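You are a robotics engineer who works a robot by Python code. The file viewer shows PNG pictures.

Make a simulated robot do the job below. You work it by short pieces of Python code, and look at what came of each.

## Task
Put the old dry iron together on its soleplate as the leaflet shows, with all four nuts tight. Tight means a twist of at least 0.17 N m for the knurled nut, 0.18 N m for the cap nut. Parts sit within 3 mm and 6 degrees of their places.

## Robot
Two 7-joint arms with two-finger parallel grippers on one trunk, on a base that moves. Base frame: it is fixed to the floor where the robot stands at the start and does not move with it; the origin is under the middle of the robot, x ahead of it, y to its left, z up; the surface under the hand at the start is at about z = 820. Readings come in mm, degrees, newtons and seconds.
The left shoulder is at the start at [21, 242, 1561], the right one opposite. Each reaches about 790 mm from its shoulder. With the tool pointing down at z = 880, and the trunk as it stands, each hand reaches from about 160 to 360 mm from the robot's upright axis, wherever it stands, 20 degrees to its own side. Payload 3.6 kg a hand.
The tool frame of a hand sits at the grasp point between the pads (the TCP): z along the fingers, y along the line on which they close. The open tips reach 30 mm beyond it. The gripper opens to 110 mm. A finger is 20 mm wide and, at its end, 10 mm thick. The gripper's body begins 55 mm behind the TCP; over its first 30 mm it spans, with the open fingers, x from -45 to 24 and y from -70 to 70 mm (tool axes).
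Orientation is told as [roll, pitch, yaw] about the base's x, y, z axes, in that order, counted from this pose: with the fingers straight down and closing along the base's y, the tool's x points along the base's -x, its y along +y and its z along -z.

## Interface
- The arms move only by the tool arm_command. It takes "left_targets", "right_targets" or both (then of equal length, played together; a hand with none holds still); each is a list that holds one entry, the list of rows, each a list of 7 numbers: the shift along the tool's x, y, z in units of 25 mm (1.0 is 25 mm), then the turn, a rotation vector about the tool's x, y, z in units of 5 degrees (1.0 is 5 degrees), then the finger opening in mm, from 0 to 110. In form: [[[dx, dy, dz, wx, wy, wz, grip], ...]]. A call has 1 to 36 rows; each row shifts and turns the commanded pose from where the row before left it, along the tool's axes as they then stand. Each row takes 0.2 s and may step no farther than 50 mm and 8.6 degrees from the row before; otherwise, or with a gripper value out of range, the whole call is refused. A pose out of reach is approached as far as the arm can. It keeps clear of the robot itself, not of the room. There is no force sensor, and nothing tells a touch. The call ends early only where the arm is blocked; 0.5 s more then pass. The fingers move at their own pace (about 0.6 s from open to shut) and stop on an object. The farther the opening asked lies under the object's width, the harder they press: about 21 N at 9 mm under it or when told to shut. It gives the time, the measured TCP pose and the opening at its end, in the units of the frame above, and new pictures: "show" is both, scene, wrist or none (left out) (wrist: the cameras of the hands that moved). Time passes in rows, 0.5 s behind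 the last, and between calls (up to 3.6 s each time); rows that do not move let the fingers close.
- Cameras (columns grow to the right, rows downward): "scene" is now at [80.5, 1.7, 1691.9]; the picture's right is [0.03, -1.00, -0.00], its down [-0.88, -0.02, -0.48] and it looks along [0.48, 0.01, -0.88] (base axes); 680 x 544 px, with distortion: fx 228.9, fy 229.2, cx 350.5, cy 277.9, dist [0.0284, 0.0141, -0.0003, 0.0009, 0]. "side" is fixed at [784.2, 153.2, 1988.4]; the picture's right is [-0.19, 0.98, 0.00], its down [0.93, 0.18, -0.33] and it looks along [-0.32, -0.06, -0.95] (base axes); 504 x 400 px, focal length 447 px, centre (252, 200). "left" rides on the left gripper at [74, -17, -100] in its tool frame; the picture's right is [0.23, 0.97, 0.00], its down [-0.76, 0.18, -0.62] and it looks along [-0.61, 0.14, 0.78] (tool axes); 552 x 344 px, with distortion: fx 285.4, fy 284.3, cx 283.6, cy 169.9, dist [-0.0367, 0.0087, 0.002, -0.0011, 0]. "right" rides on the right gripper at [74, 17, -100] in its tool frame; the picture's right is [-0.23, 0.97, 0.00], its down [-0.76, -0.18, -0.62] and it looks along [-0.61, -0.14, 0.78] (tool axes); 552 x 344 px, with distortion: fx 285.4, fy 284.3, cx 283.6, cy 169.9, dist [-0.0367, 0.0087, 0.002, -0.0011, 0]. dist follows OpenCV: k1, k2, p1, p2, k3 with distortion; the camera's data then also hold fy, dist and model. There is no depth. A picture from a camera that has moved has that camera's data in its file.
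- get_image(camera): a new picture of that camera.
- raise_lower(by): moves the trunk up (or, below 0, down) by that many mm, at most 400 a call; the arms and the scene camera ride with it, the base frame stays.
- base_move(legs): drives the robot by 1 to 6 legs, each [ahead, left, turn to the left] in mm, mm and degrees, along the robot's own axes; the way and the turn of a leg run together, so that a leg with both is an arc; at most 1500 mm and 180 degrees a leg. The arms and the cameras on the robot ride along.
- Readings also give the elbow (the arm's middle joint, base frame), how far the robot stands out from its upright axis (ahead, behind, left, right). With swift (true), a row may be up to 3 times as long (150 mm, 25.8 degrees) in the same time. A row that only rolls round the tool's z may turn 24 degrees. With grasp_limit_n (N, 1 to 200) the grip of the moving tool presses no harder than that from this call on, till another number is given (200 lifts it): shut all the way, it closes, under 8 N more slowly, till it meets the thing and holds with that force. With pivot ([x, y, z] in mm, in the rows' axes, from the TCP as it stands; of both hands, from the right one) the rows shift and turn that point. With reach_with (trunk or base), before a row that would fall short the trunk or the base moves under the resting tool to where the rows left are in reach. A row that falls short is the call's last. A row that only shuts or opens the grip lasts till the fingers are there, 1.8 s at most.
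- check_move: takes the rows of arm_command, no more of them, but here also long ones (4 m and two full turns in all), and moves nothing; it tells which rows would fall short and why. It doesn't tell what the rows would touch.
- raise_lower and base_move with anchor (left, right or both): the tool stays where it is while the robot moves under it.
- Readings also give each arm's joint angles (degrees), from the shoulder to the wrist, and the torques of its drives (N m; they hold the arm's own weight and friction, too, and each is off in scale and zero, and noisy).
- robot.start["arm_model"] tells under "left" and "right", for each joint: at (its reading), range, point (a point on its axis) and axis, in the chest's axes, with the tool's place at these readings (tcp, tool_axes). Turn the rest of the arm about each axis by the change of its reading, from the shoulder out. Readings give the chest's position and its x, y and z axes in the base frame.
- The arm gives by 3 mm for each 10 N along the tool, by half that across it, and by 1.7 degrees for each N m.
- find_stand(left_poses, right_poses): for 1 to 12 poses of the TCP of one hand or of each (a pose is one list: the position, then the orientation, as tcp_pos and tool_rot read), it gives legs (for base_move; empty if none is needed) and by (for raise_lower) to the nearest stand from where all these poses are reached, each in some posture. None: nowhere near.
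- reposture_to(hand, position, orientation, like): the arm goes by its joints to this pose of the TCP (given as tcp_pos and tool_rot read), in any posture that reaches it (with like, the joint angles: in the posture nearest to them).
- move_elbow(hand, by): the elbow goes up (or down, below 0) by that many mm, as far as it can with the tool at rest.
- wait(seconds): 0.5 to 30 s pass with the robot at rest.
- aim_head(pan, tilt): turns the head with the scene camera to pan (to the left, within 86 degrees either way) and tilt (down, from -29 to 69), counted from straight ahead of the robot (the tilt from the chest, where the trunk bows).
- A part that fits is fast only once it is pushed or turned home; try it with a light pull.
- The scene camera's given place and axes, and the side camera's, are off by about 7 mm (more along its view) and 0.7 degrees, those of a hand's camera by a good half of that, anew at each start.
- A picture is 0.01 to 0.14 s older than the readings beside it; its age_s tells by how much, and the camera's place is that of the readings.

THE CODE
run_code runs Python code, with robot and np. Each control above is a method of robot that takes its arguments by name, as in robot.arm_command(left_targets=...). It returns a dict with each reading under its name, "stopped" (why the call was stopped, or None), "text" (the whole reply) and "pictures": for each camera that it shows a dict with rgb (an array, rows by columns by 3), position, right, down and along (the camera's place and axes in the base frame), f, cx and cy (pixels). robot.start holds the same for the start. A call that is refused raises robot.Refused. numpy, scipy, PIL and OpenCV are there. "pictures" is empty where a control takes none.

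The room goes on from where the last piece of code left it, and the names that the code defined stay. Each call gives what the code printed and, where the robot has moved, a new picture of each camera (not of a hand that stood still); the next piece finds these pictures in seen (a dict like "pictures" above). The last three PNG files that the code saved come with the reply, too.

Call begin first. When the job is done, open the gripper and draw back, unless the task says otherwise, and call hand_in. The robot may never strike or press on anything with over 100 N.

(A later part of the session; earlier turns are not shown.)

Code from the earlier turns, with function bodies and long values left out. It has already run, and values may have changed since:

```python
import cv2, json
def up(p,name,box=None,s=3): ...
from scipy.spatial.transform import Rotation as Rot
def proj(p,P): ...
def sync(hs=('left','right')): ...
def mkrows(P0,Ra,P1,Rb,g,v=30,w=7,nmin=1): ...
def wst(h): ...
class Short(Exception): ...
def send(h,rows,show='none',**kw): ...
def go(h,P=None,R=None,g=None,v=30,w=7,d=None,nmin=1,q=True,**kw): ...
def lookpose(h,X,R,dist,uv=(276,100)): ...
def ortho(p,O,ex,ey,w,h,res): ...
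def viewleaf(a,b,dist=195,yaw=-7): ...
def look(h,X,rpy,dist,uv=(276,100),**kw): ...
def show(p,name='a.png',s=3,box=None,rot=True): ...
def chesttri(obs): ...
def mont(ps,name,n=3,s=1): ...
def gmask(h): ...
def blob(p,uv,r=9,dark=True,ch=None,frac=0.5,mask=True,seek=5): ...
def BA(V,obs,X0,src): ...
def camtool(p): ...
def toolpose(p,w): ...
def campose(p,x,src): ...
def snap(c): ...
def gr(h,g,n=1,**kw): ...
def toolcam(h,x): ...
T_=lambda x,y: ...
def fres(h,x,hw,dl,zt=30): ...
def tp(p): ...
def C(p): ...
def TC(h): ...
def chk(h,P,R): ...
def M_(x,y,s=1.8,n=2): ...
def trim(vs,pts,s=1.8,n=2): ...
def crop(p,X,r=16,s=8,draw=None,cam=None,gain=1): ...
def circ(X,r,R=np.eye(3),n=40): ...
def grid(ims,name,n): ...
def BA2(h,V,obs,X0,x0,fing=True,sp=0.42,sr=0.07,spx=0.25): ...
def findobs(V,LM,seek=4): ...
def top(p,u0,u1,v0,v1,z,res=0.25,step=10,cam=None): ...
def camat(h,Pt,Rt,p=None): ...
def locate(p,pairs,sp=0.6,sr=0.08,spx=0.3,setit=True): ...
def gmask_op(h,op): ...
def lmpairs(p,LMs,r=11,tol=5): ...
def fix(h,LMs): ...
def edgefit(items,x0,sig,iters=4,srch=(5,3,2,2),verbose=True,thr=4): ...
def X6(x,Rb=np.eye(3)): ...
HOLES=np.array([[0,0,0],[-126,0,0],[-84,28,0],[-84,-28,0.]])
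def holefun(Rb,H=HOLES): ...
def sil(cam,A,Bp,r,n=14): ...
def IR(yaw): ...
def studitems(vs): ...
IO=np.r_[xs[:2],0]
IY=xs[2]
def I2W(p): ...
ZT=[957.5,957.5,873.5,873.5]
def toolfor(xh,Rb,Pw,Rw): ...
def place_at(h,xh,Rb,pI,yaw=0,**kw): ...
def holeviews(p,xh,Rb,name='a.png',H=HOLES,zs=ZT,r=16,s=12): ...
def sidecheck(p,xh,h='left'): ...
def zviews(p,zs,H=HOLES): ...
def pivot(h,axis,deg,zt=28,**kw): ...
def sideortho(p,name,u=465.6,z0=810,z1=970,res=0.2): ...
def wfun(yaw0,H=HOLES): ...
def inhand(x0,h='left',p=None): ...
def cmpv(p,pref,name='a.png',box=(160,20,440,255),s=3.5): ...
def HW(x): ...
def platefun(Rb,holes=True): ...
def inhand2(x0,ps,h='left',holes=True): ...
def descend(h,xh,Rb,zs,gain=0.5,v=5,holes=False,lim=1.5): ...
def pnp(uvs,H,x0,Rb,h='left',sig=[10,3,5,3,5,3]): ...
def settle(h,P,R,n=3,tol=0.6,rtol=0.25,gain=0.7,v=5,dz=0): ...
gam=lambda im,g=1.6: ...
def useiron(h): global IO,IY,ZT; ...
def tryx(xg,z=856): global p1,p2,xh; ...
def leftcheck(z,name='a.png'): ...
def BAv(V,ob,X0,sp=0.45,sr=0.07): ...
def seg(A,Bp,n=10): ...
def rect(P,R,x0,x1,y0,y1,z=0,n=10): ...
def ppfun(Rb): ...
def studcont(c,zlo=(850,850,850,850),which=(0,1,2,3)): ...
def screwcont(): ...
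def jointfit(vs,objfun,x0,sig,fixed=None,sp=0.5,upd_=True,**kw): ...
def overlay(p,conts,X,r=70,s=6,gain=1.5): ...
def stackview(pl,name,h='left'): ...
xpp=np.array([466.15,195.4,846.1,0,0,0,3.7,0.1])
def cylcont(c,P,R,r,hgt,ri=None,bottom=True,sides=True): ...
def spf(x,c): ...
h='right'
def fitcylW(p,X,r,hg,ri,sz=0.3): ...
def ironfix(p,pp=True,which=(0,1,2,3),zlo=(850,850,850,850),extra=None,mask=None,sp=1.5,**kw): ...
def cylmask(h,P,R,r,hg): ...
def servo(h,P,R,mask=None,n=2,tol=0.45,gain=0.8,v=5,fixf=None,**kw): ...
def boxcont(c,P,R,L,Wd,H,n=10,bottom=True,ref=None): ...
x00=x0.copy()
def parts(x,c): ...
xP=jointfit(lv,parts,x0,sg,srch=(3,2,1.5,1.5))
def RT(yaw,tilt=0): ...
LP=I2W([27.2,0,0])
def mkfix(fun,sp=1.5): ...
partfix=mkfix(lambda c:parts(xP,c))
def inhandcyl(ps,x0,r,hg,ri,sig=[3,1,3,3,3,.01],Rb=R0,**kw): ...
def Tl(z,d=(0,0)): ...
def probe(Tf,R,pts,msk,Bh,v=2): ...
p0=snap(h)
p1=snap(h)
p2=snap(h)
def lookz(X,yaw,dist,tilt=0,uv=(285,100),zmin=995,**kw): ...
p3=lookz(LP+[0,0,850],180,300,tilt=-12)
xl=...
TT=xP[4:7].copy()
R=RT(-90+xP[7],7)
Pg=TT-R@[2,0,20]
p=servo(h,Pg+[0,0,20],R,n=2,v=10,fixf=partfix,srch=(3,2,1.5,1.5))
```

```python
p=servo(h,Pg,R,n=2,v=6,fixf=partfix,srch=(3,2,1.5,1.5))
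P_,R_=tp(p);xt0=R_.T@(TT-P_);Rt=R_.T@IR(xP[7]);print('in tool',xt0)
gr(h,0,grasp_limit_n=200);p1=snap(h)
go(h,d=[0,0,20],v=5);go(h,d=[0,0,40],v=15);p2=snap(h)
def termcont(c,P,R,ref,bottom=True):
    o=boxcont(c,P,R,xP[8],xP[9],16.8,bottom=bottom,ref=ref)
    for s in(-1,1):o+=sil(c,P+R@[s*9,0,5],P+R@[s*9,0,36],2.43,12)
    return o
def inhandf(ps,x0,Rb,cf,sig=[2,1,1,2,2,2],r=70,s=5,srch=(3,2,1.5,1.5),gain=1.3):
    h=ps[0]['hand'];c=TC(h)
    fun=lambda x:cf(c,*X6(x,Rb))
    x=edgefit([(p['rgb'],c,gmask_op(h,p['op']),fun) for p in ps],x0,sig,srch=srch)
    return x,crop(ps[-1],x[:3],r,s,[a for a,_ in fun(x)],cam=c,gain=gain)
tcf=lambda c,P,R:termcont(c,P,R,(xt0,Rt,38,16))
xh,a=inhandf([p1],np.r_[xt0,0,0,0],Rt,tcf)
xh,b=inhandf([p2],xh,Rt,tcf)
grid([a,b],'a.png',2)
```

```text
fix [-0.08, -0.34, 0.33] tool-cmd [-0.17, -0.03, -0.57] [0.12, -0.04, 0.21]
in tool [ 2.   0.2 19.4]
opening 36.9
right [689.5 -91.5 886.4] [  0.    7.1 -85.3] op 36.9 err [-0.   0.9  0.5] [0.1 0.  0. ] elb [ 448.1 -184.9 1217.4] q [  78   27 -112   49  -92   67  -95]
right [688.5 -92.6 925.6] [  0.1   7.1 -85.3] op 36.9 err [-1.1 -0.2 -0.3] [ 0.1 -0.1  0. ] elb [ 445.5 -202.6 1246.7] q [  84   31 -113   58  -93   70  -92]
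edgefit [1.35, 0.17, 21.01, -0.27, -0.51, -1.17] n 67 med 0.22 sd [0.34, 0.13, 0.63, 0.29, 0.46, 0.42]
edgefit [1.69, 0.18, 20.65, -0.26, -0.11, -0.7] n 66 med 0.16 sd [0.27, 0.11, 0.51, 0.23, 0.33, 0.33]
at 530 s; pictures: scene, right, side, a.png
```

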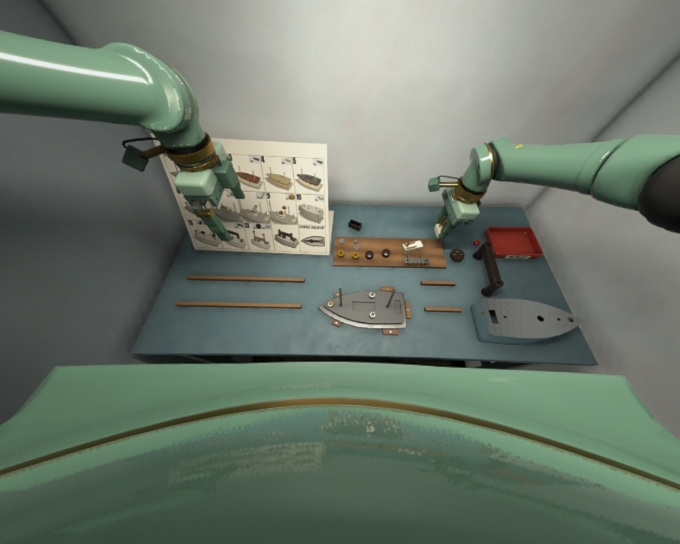

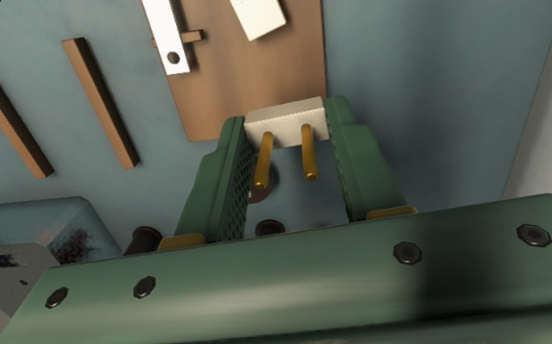

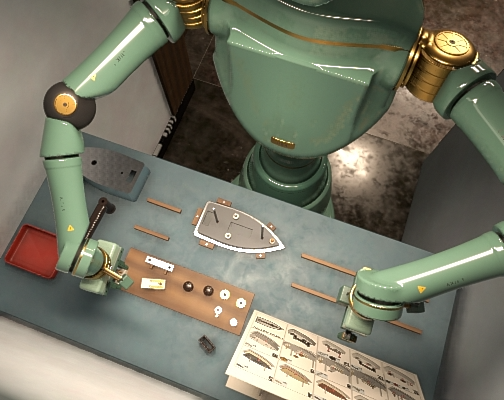

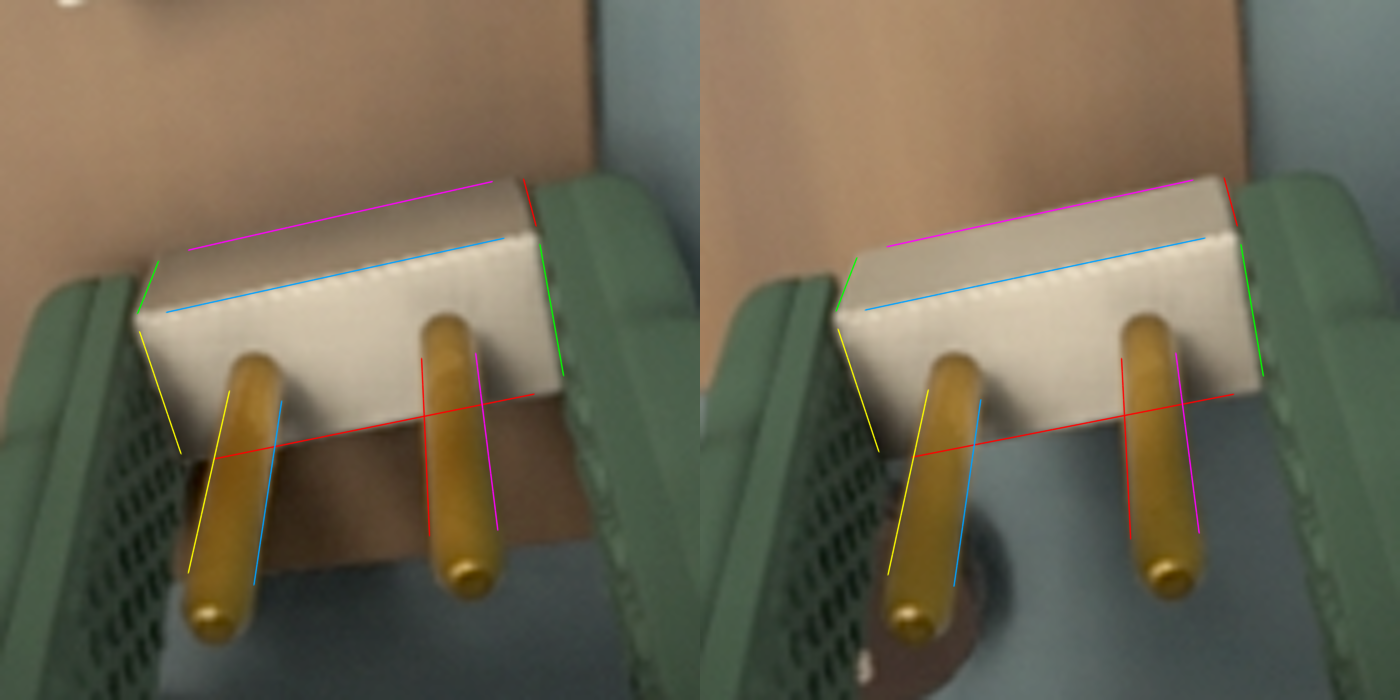

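```python
def hullmask(h,pts):
    m=np.zeros((344,552),np.uint8);cv2.fillConvexPoly(m,cv2.convexHull(proj(TC(h),np.array(pts)).round().astype(np.int32)),1);return m
def boxpts(P,R,L,W_,z0,z1):return [P+R@[sx*L/2,sy*W_/2,z] for sx in(-1,1) for sy in(-1,1) for z in(z0,z1)]
TP=I2W([-153.8,0,0]);Rw=IR(IY-90)
def Tt(zb,d=(0,0)):return toolfor(xh,Rt,TP+[d[0],d[1],zb+16.8],Rw)
go(h,[688,-92,1000],v=20,q=False)
P,R=Tt(965,(0,-20));go(h,P,R,v=20)
P,R=Tt(890,(0,-10));go(h,P,R,v=15)
p=snap(h);xh,b=inhandf([p],xh,Rt,tcf)
Ph,Rh=X6(xh,Rt);Bh=Ph-Rh[:,2]*16.8;msk=hullmask(h,boxpts(Ph,Rh,39,17,-17,0))|hullmask(h,boxpts(Ph,Rh,25,6,0,41))
p=servo(h,*Tt(870),msk,n=2)
grid([overlay(p,p['fx'],TP+[0,0,850],87,4,gain=1.8)[:696,:696],b[:696,:696]],'a.png',2);wst(h)
```

```text
right [ 465.4   16.1 1002.3] [ -0.4   7.3 -90.6] op 36.9 err [ 0.4 -1.5  0.2] [0.1 0.1 0.3] elb [ 412.9 -265.1 1312.2] q [  98   45 -120  127 -123   70  -24]
right [464.9  27.3 925.9] [ -0.4   7.3 -90.6] op 36.9 err [-0.1 -0.3 -1.2] [0.1 0.1 0.3] elb [ 424.7 -245.  1260.6] q [  87   39 -122  119 -131   64  -20]
edgefit [1.83, 0.1, 20.34, -0.03, -0.01, -0.52] n 65 med 0.14 sd [0.26, 0.11, 0.5, 0.24, 0.32, 0.33]
ironfix [0.27, -0.36, -1.41] tool-cmd [-0.01, 0.21, -0.71] [0.08, 0.35, 0.16]
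right [464.7  38.5 908.2] [ -0.4   7.3 -90.6] op 36.9 err [-0.4  0.9  1.4] [0.2 0.4 0.1] elb [ 429.  -231.7 1245.3] q [  84   37 -122  116 -132   63  -19]
at 537 s; pictures: scene, right, side, a.png
```

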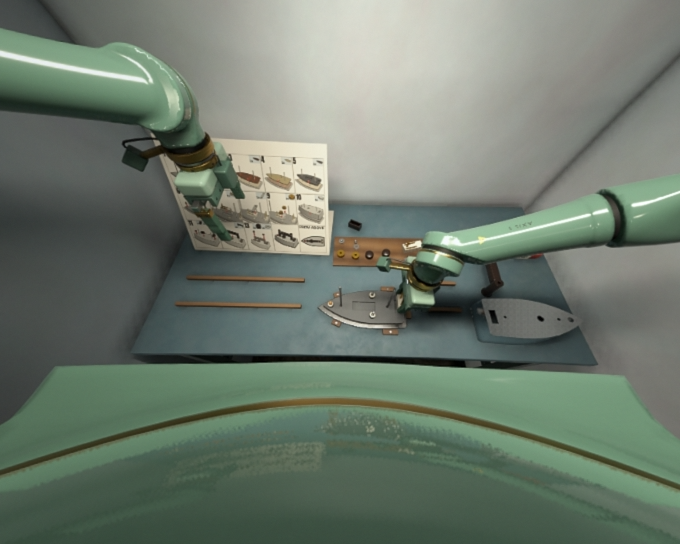

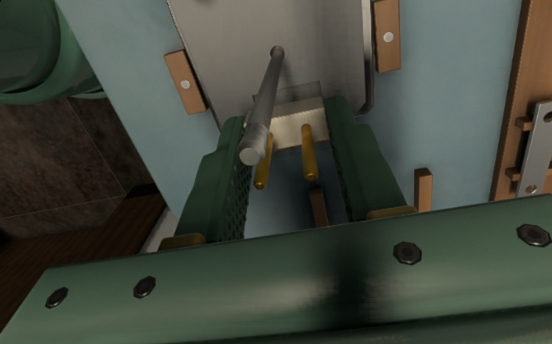

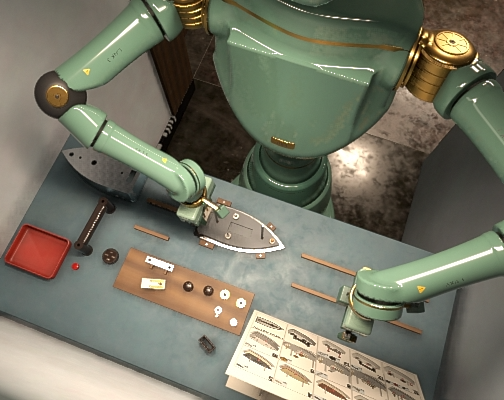

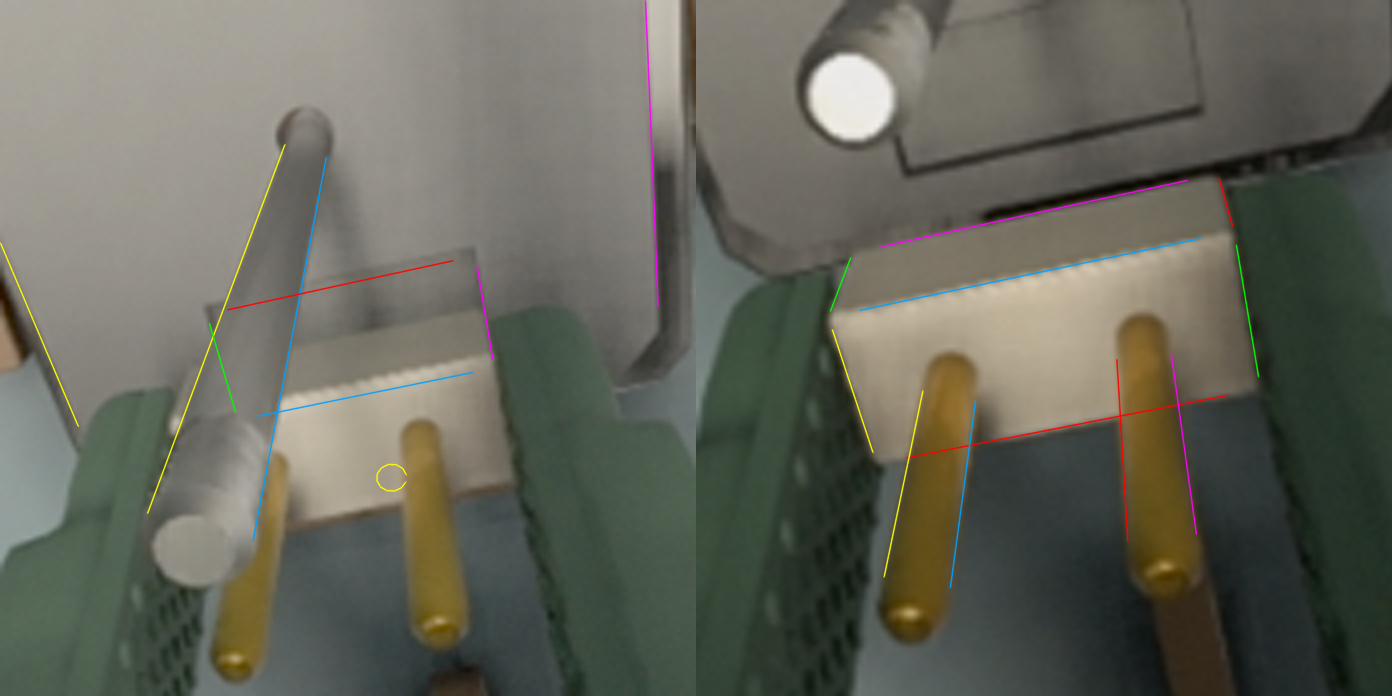

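```python
pa=p
vs=[pa]
for zb,d in ((876,(0,-22)),(862,(8,-26))):
    go(h,*Tt(zb,d),v=10,q=False);p=snap(h);ironfix(p,mask=msk);vs.append(p)
def pocket(x,c):return rect(I2W([x[0],x[1],846.1]),IR(IY+x[2]),-x[3]/2,x[3]/2,-x[4]/2,x[4]/2,0,14)
def studmask(p,i,r=3.6):
    m=np.zeros((344,552),np.uint8);Q_=I2W(HOLES[i]);pts=np.vstack([circ(Q_+[0,0,846],r),circ(Q_+[0,0,ZT[i]+1],r)])
    cv2.fillConvexPoly(m,cv2.convexHull(proj(C(p),pts).round().astype(np.int32)),1);return m
xk=edgefit([(p['rgb'],C(p),gmask_op(h,p['op'])|msk|studmask(p,1),lambda x:pocket(x,0)) for p in vs],[-153.4,0,0,17.5,39.4],[1,1,1,1,1],srch=(3,2,1.5,1.5),thr=2)
grid([overlay(p,pocket(xk,0),TP+[0,0,846],50,6,gain=1.8) for p in vs]+[crop(p,TP+[0,0,846],50,6,gain=1.8) for p in vs],'a.png',3)
```

```text
ironfix [0.22, -0.54, -0.72] tool-cmd [-0.41, -0.91, -0.68] [0.18, 0.34, 0.12]
ironfix [0.43, 0.2, -0.95] tool-cmd [-0.56, -0.53, -1.14] [0.11, 0.35, 0.13]
edgefit [-153.09, 0.04, -0.06, 17.82, 39.76] n 125 med 0.14 sd [0.04, 0.04, 0.18, 0.07, 0.08]
at 539 s; pictures: scene, right, side, a.png
```

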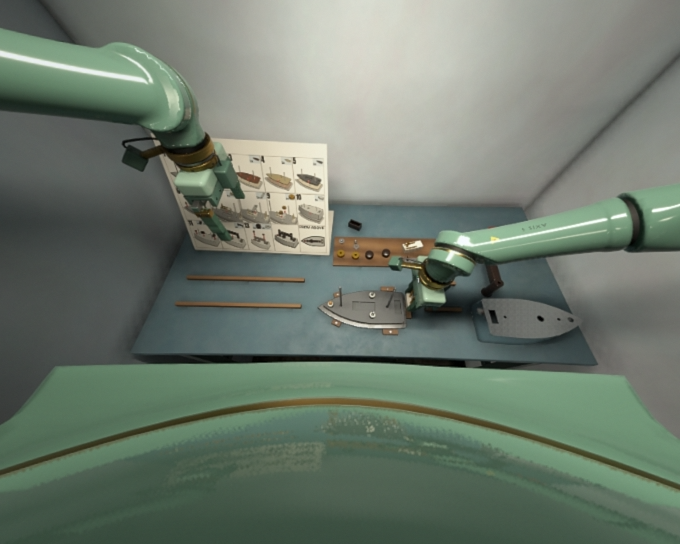

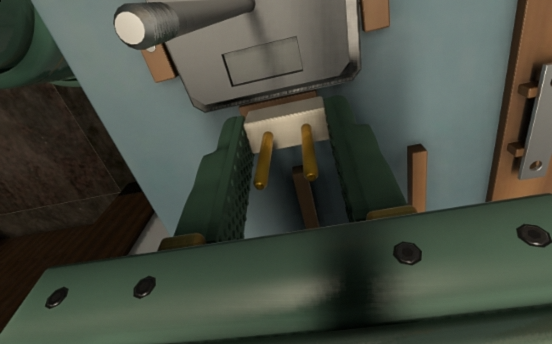

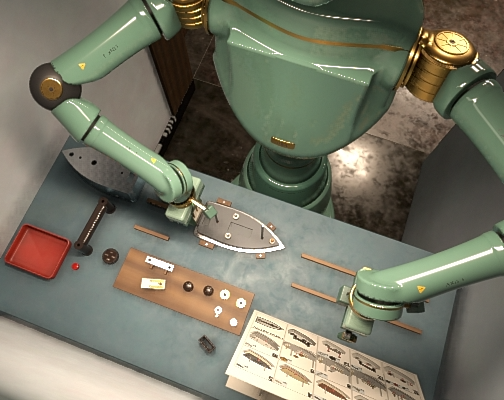

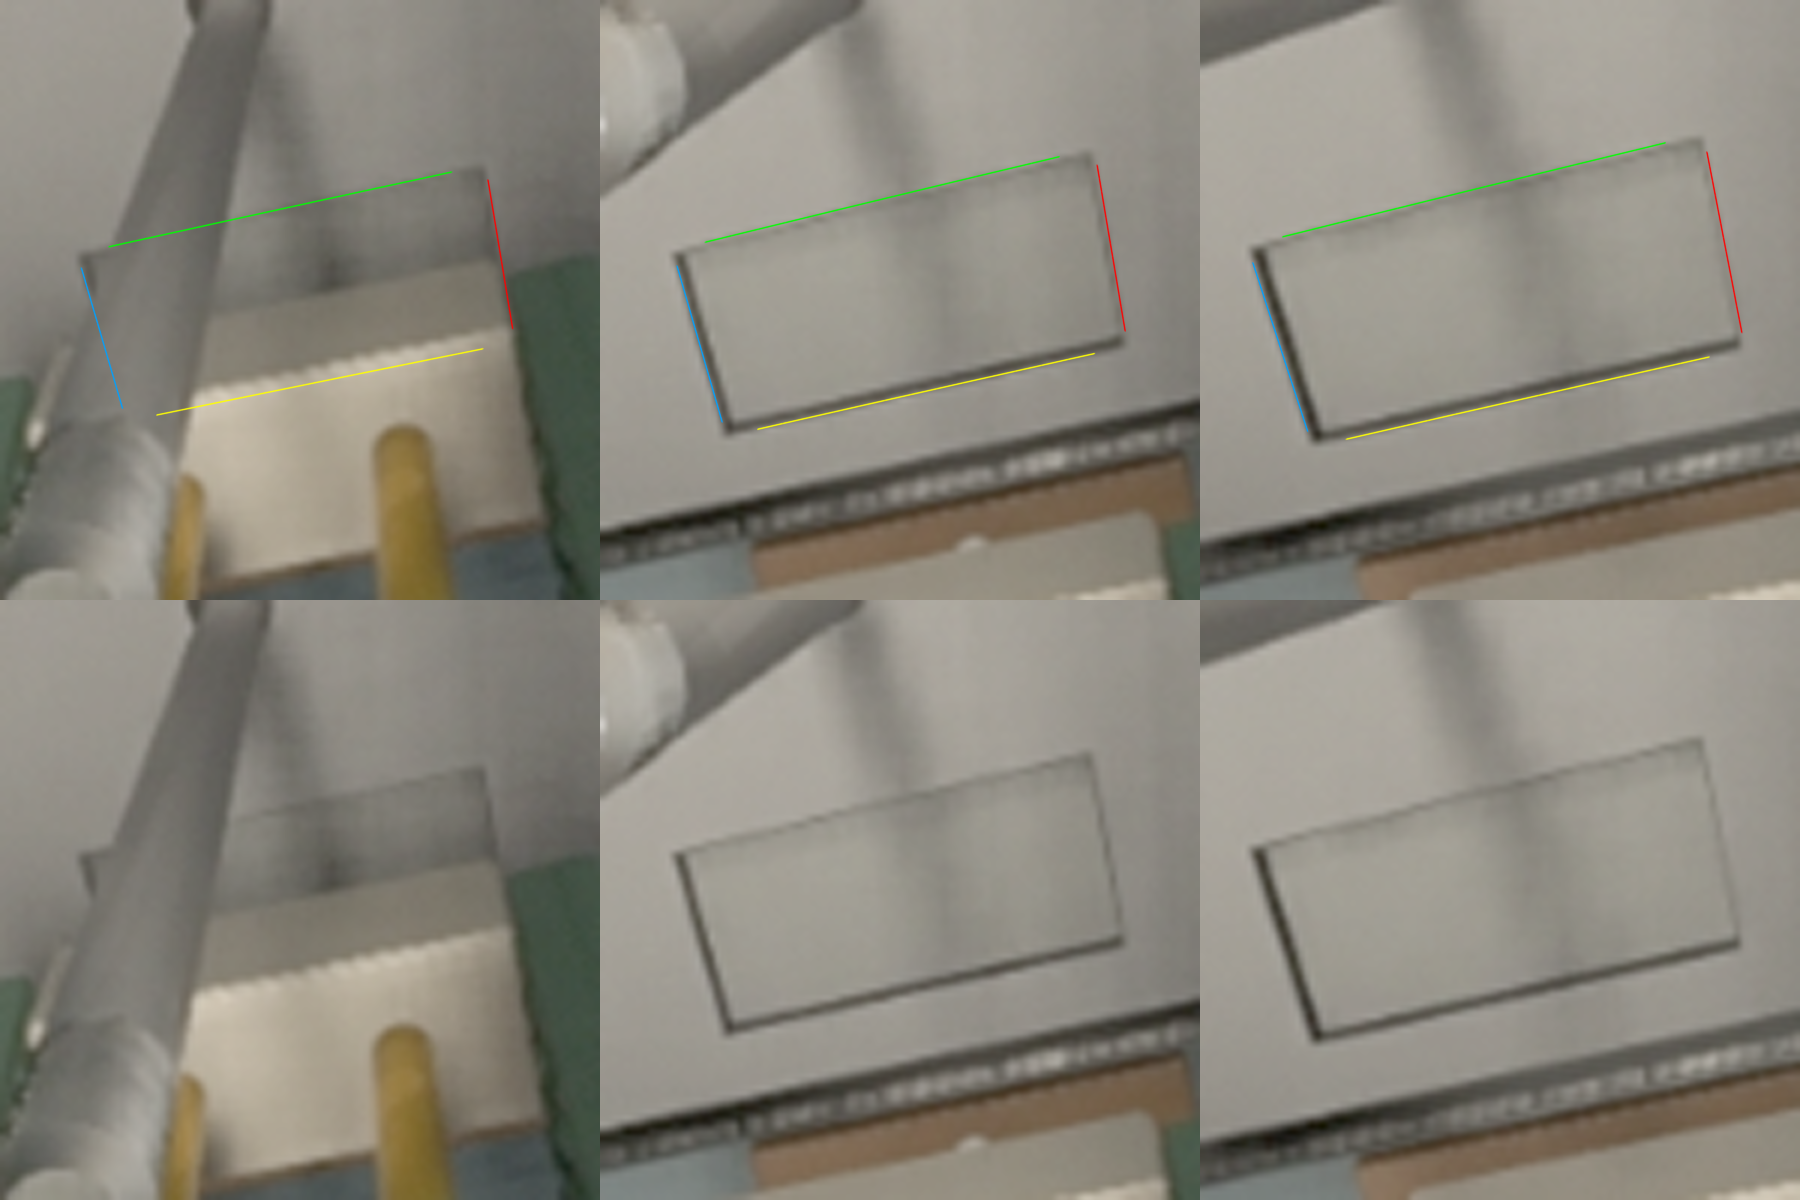

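```python
PK={'term':(-161.8,-144.3,19.8),'thermo':(-93,-31.3,12.65),'lamp':(27.2,7.65)}
def ppfun(Rb,use=None):
    f0=platefun(Rb,False)
    def fun(x):
        P,R=X6(x,Rb);o=f0(x)
        for k in ('thermo','term'):
            if k in PK:a,b,w=PK[k];o=o+rect(P,R,a,b,-w,w,0,14)
        if 'lamp' in PK:o=o+[(circ(P+R@[PK['lamp'][0],0,0],PK['lamp'][1],R,24)[:-1],None)]
        return o
    return fun
del PK['lamp']
# shift for the offset between plate origin and stud origin
print(xpp[:3]-IO)
PK['term']=(-161.7,-144.0,19.8)
TP=I2W([-153.1,0.04,0])
go(h,*Tt(866,(0,-4)),v=8,q=False)
p=servo(h,*Tt(856),msk,n=2,tol=.3)
p=servo(h,*Tt(848.5),msk,n=3,tol=.3)
P_,R_=tp(p);print('bottom',(P_+R_@Bh-TP).round(2),'rot',np.degrees(Rot.from_matrix(R_@Rh@Rw.T).as_rotvec()).round(2))
x2,b=inhandf([p],xh,Rt,tcf)
grid([overlay(p,p['fx'],TP+[0,0,850],70,5,gain=1.8),crop(p,TP+[0,0,850],70,5,gain=1.8)],'a.png',2)
```

```text
[ -0.1  -0.3 846.1]
ironfix [-0.2, -0.82, -0.61] tool-cmd [-0.57, -0.45, -0.35] [0.12, 0.34, 0.18]
ironfix [0.04, -0.11, -1.36] tool-cmd [-0.48, -0.31, -0.39] [0.12, -0.17, 0.03]
ironfix [0.11, 0.34, -1.21] tool-cmd [-0.5, 0.92, -0.56] [0.11, -0.1, 0.14]
ironfix [0.66, -0.47, -1.51] tool-cmd [0.14, -0.24, 0.6] [0.1, -0.09, 0.11]
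ironfix [-0.13, 0.03, -0.75] tool-cmd [-0.06, 1.19, -0.09] [-0.45, -0.15, -0.36]
bottom [  0.1   0.9 848.4] rot [-0.5 -0.1 -0.4]
edgefit [3.83, 0.47, 16.8, -0.6, 2.2, -1.02] n 58 med 0.21 sd [0.3, 0.12, 0.59, 0.26, 0.4, 0.42]
at 544 s; pictures: scene, right, side, a.png
```

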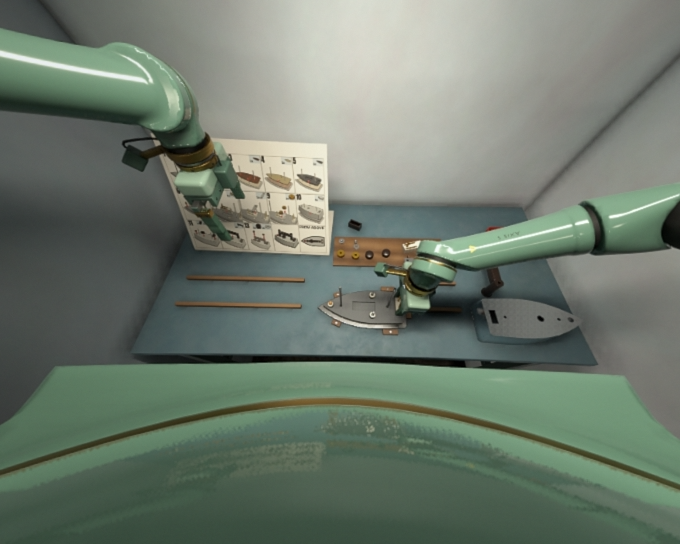

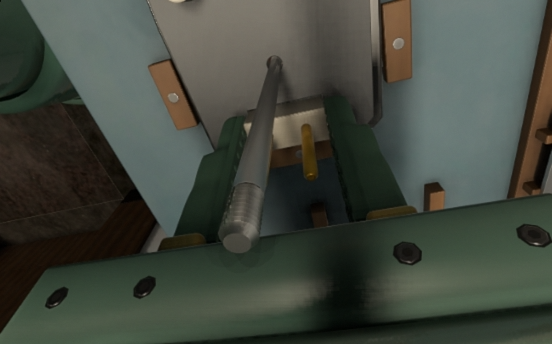

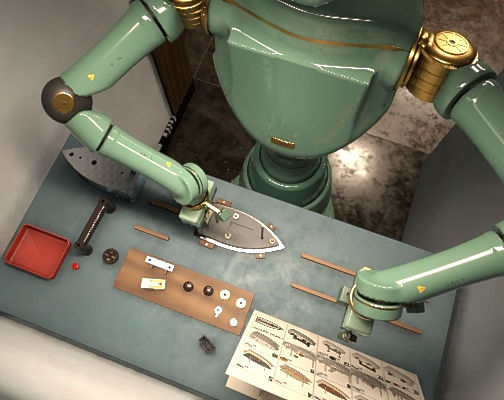

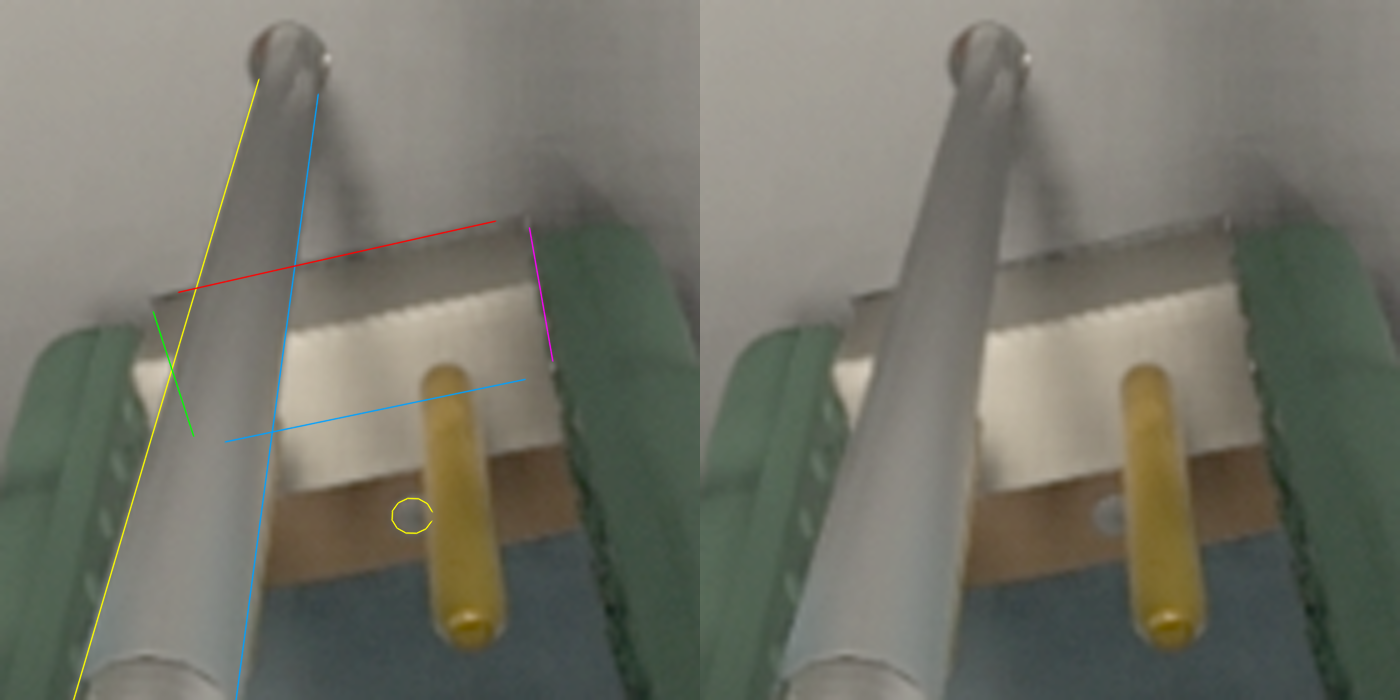

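```python
Tf=lambda z,d=(0,0):Tt(z,d)[0];R=Tt(0)[1]
p=probe(Tf,R,[(847,(0,0)),(845,(0,0)),(843,(0,0))],msk,Bh)
grid([overlay(p,p['fx'],TP+[0,0,850],70,5,gain=1.8),crop(p,xh[:3],70,5,[a for a,_ in tcf(TC(h),Ph,Rh)],cam=TC(h),gain=1.8)],'a.png',2)
```

```text
cmd 847 (0, 0) -> [  0.3  -0.3 847.1] raw [  0.1  -0.5 847.8]
cmd 845 (0, 0) -> [ -0.2  -0.6 844.4] raw [ -0.5  -0.2 844.3]
cmd 843 (0, 0) -> [  0.3  -0.6 843. ] raw [ -0.6  -0.2 842.9]
at 545 s; pictures: scene, right, side, a.png
```

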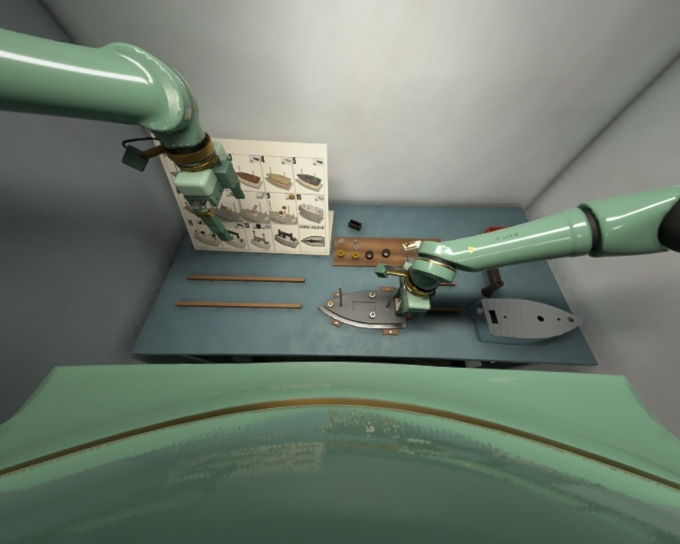

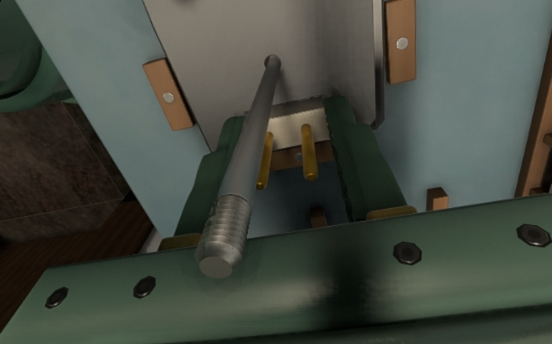

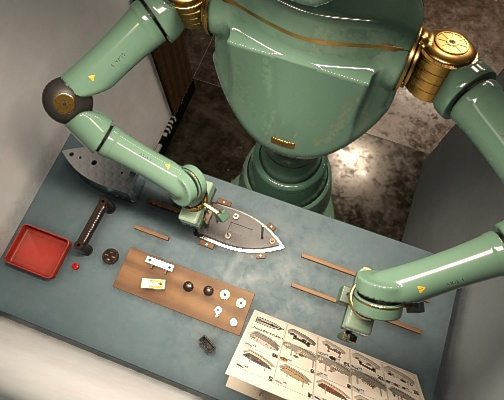

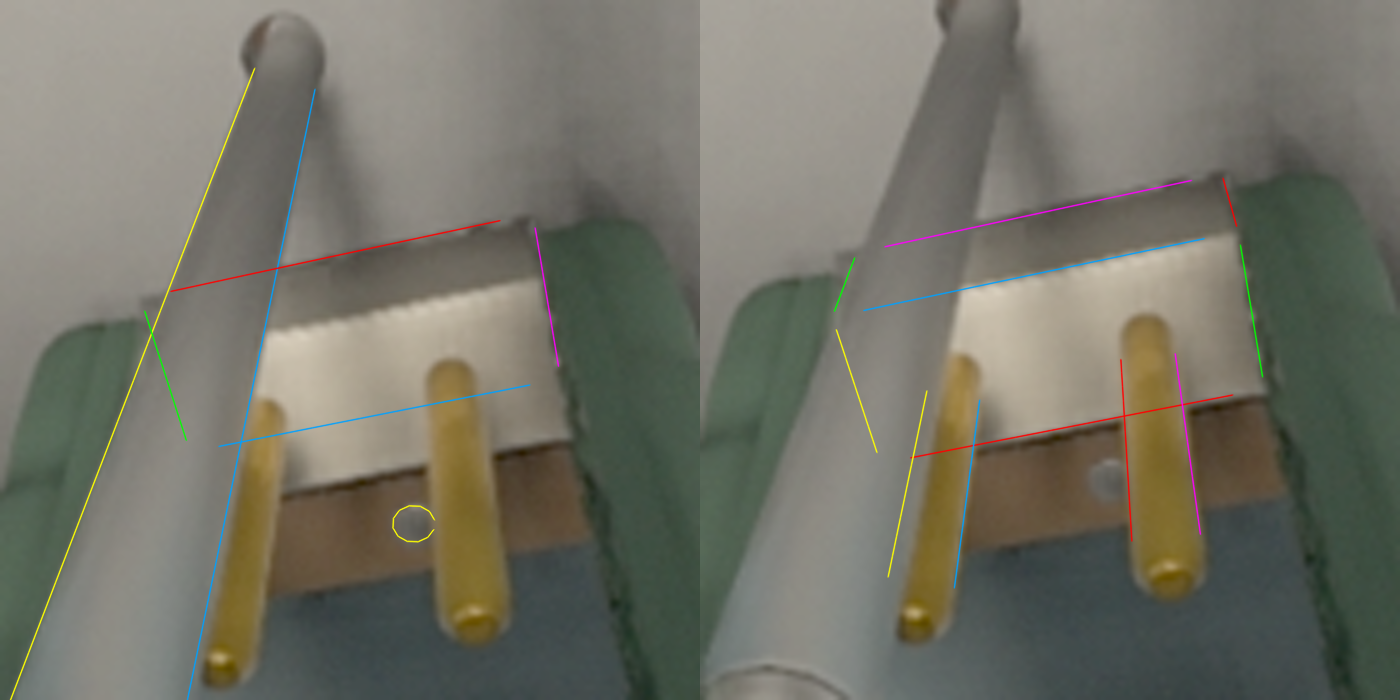

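```python
p=probe(Tf,R,[(841.5,(0,0.3)),(840,(0,0.3)),(842,(0,2)),(842,(0,-1.5)),(840,(0,0.3))],msk,Bh)
grid([overlay(p,p['fx'],TP+[0,0,850],70,5,gain=1.8),crop(p,xh[:3],70,5,[a for a,_ in tcf(TC(h),Ph,Rh)],cam=TC(h),gain=1.8)],'a.png',2)
```

```text
cmd 841.5 (0, 0.3) -> [  0.4  -0.6 841.7] raw [ -0.   -1.  841.7]
cmd 840 (0, 0.3) -> [  0.5  -0.6 841.7] raw [  0.1  -1.  841.6]
cmd 842 (0, 2) -> [  0.2   0.4 842. ] raw [  0.6   1.5 840.9]
cmd 842 (0, -1.5) -> [  0.5  -0.6 842.7] raw [  0.7   0.5 842.3]
cmd 840 (0, 0.3) -> [  0.4  -0.7 841.6] raw [ -1.1  -0.9 841.9]
at 548 s; pictures: scene, side, a.png
```

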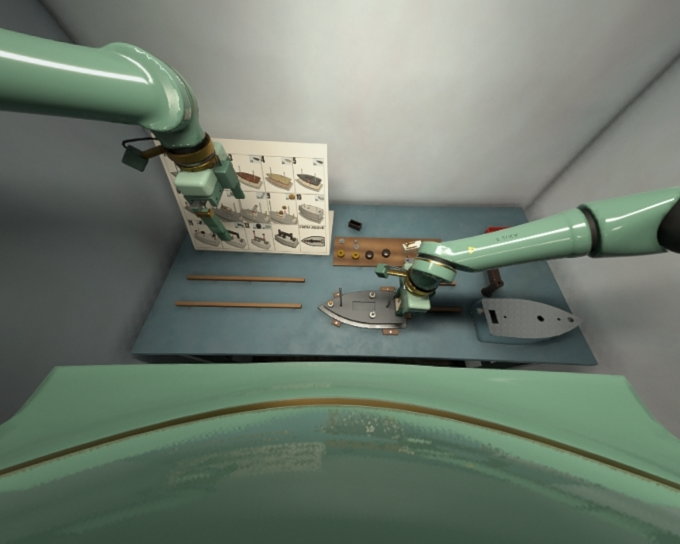

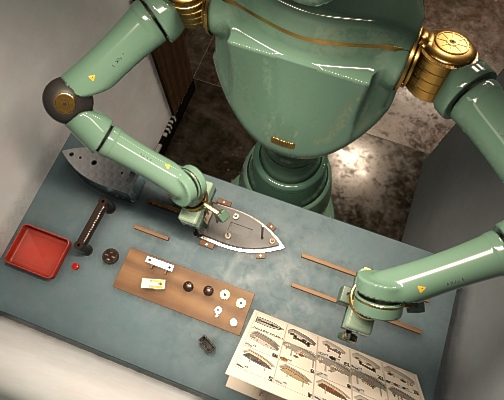

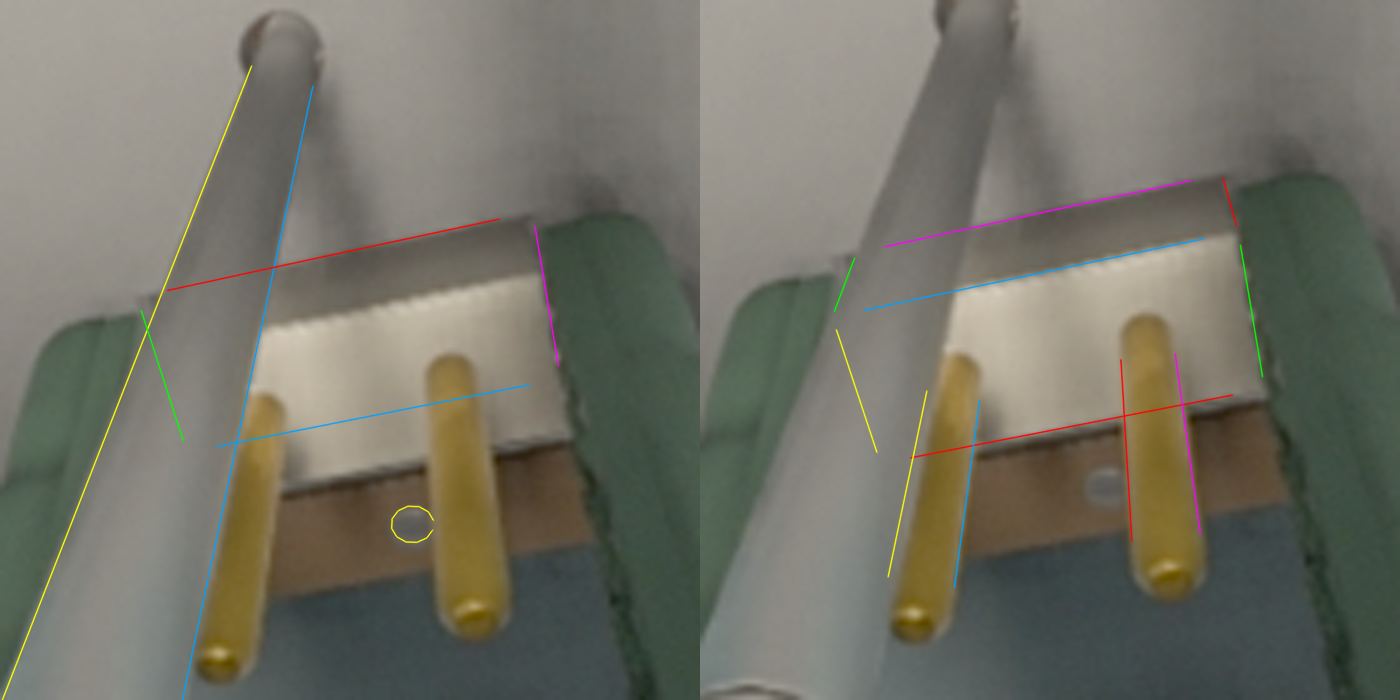

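```python
go(h,Tf(842,(-0.2,1.0)),R,v=3)
gr(h,54)
go(h,d=[0,0,20],v=6,q=False);go(h,d=[0,-8,40],v=12);p1=snap(h);ironfix(p1)
go(h,d=[0,-10,80],v=20)
p2=lookz(TP+[0,0,860],-150,290,tilt=-8,w=8);ironfix(p2)
xt=jointfit([p1,p2],lambda x,c:termcont(c,*X6(x,Rw),(TP+[0,0,859],Rw,38,16),bottom=False),np.r_[TP[:2],858.7,0,0,0],[2,2,3,3,3,3],upd_=False,sp=.2,srch=(3,2,1.5,1.5));print(TP)
grid([overlay(p,termcont(C(p),*X6(xt,Rw),(TP+[0,0,859],Rw,38,16),bottom=False),TP+[0,0,860],50,6,gain=1.6) for p in (p1,p2)],'a.png',2)
```

```text
right [464.2  39.2 878.4] [ -0.4   7.1 -91. ] op 36.9 err [-0.6 -0.  -0.4] [-0.   0.4 -0.3] elb [ 429.8 -223.2 1230.1] q [  80   35 -122  112 -134   60  -18]
opening 53.7
right [466.6  31.1 940.2] [ -0.4   7.1 -90.9] op 53.7 err [ 1.7 -0.2  1.4] [-0.   0.4 -0.2] elb [ 428.4 -243.8 1268.1] q [  88   39 -121  120 -130   66  -20]
ironfix [-0.75, -0.61, -0.33] tool-cmd [1.47, -0.79, 1.44] [-0.09, 0.34, -0.02]
right [ 466.2   20.3 1017.6] [ -0.4   7.1 -90.9] op 53.7 err [ 1.3 -1.  -1.2] [-0.   0.4 -0.2] elb [ 412.9 -266.7 1316. ] q [  99   45 -118  128 -121   73  -26]
ironfix [0.04, 0.11, -0.94] tool-cmd [0.16, -1.26, 1.08] [0.07, 0.25, 0.03]
jointfit [465.65, 42.65, 859.05, 0.05, 0.1, -0.22] views [-0.0, -0.0, 0.0, 0.0, 0.0, -0.0]
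[465.2  42.6   0. ]
at 555 s; pictures: scene, right, side, a.png
```

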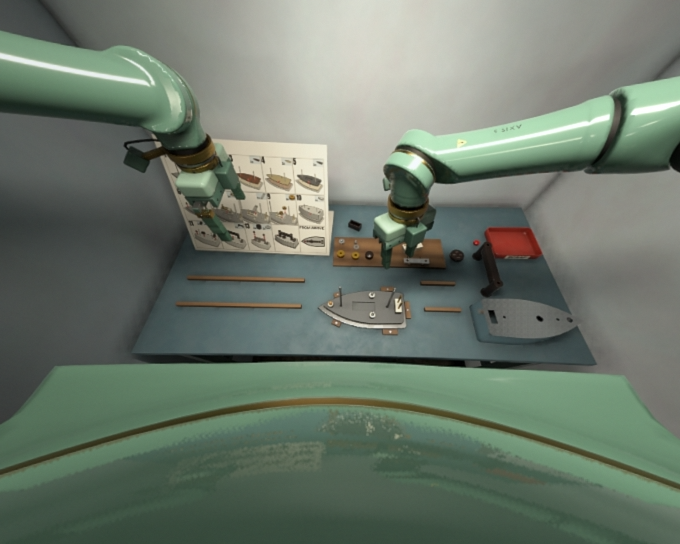

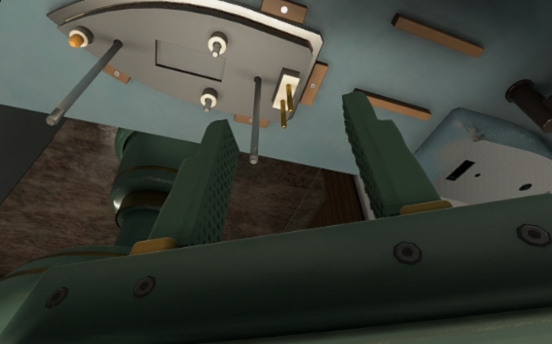

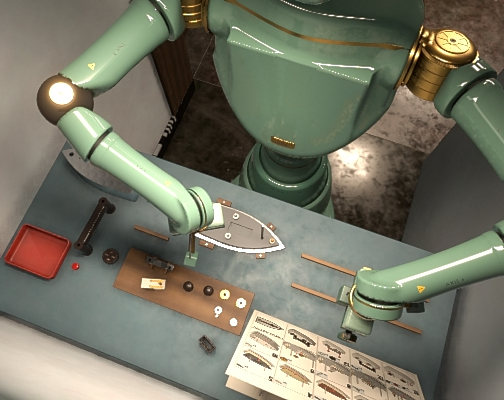

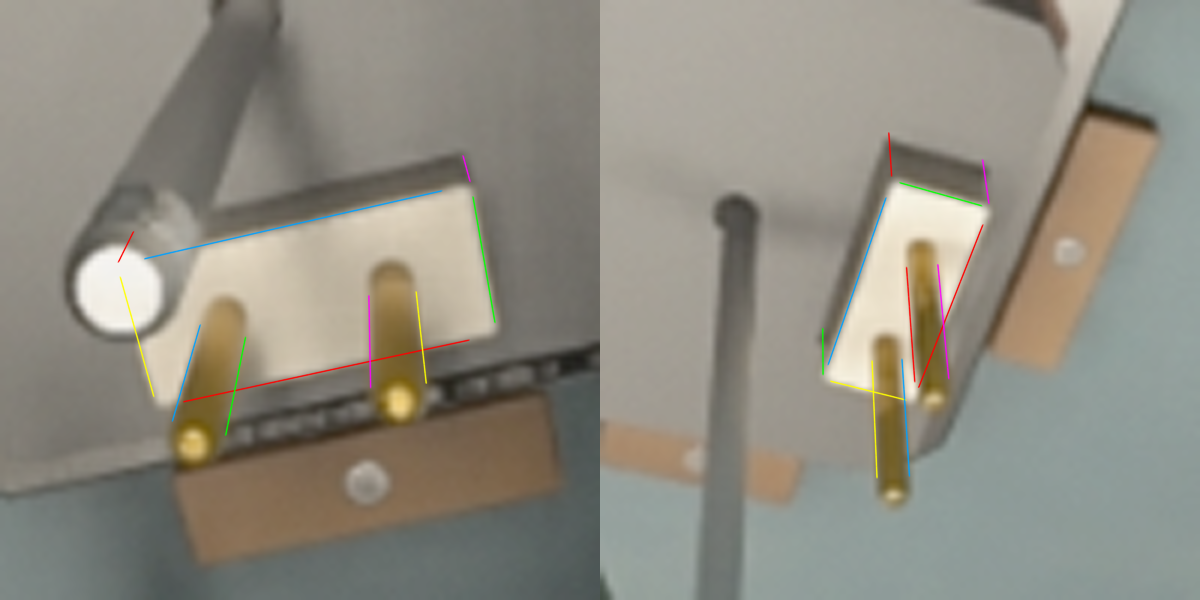

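```python
del PK['term']
TH0=xP[12:15].copy();RTh=IR(xP[15]);R=RT(xP[15],0)
Pg=TH0+RTh@[4,0,0]+[0,0,20.5]
go(h,Pg+[0,0,130],[0,0,-200],g=38,w=8,q=False)
go(h,Pg+[0,0,100],R,w=8)
def parts2(x,c):
    R=IR(x[15]);P=np.r_[x[12:15]];o=boxcont(c,P,R,x[16],x[17],x[14]-x[27],ref=(x00[12:15],IR(x00[15]),60,24))
    o+=sil(c,P+R@[x[18],0,4],P+R@[x[18],0,20],x[19],8)
    R=IR(x[23]);P=np.r_[x[20:23]];o+=rect(P,R,-x[24]/2,x[24]/2,-x[25]/2,x[25]/2)
    for s in(-1,1):o.append((circ(P+R@[s*28,0,0],x[26],R,16)[:-1],None))
    return o
partfix=mkfix(lambda c:parts2(xP,c))
p=servo(h,Pg+[0,0,50],R,n=1,v=15,fixf=partfix,srch=(4,2,1.5,1.5))
p=servo(h,Pg+[0,0,18],R,n=2,v=10,fixf=partfix,srch=(3,2,1.5,1.5))
up(overlay(p,p['fx'],TH0,110,4),'a.png',None,1);wst(h)
```

```text
right [672.  -19.8 966.8] [  0.1   0.  106. ] op 38.0 err [-0.1 -0.7 -0.2] [-0.   0.1 -0.2] elb [ 452.3 -190.1 1240.7] q [  81   28  -98   70 -121   87   92]
fix [0.23, 0.15, -0.43] tool-cmd [1.3, -0.22, 0.53] [0.04, 0.23, 0.08]
fix [0.69, 0.04, 1.32] tool-cmd [0.55, 1.38, -0.06] [0.05, 0.19, 0.13]
fix [1.52, 0.93, -0.62] tool-cmd [0.61, -0.01, 0.01] [-0.02, 0.2, 0.11]
right [671.5 -20.9 886.2] [  0.3   0.  106.3] op 38.0 err [-1.1 -1.8  1.2] [-0.1  0.2  0. ] elb [ 449.6 -158.1 1195.1] q [  72   23  -98   58 -121   78   90]
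at 562 s; pictures: scene, right, side, a.png
```

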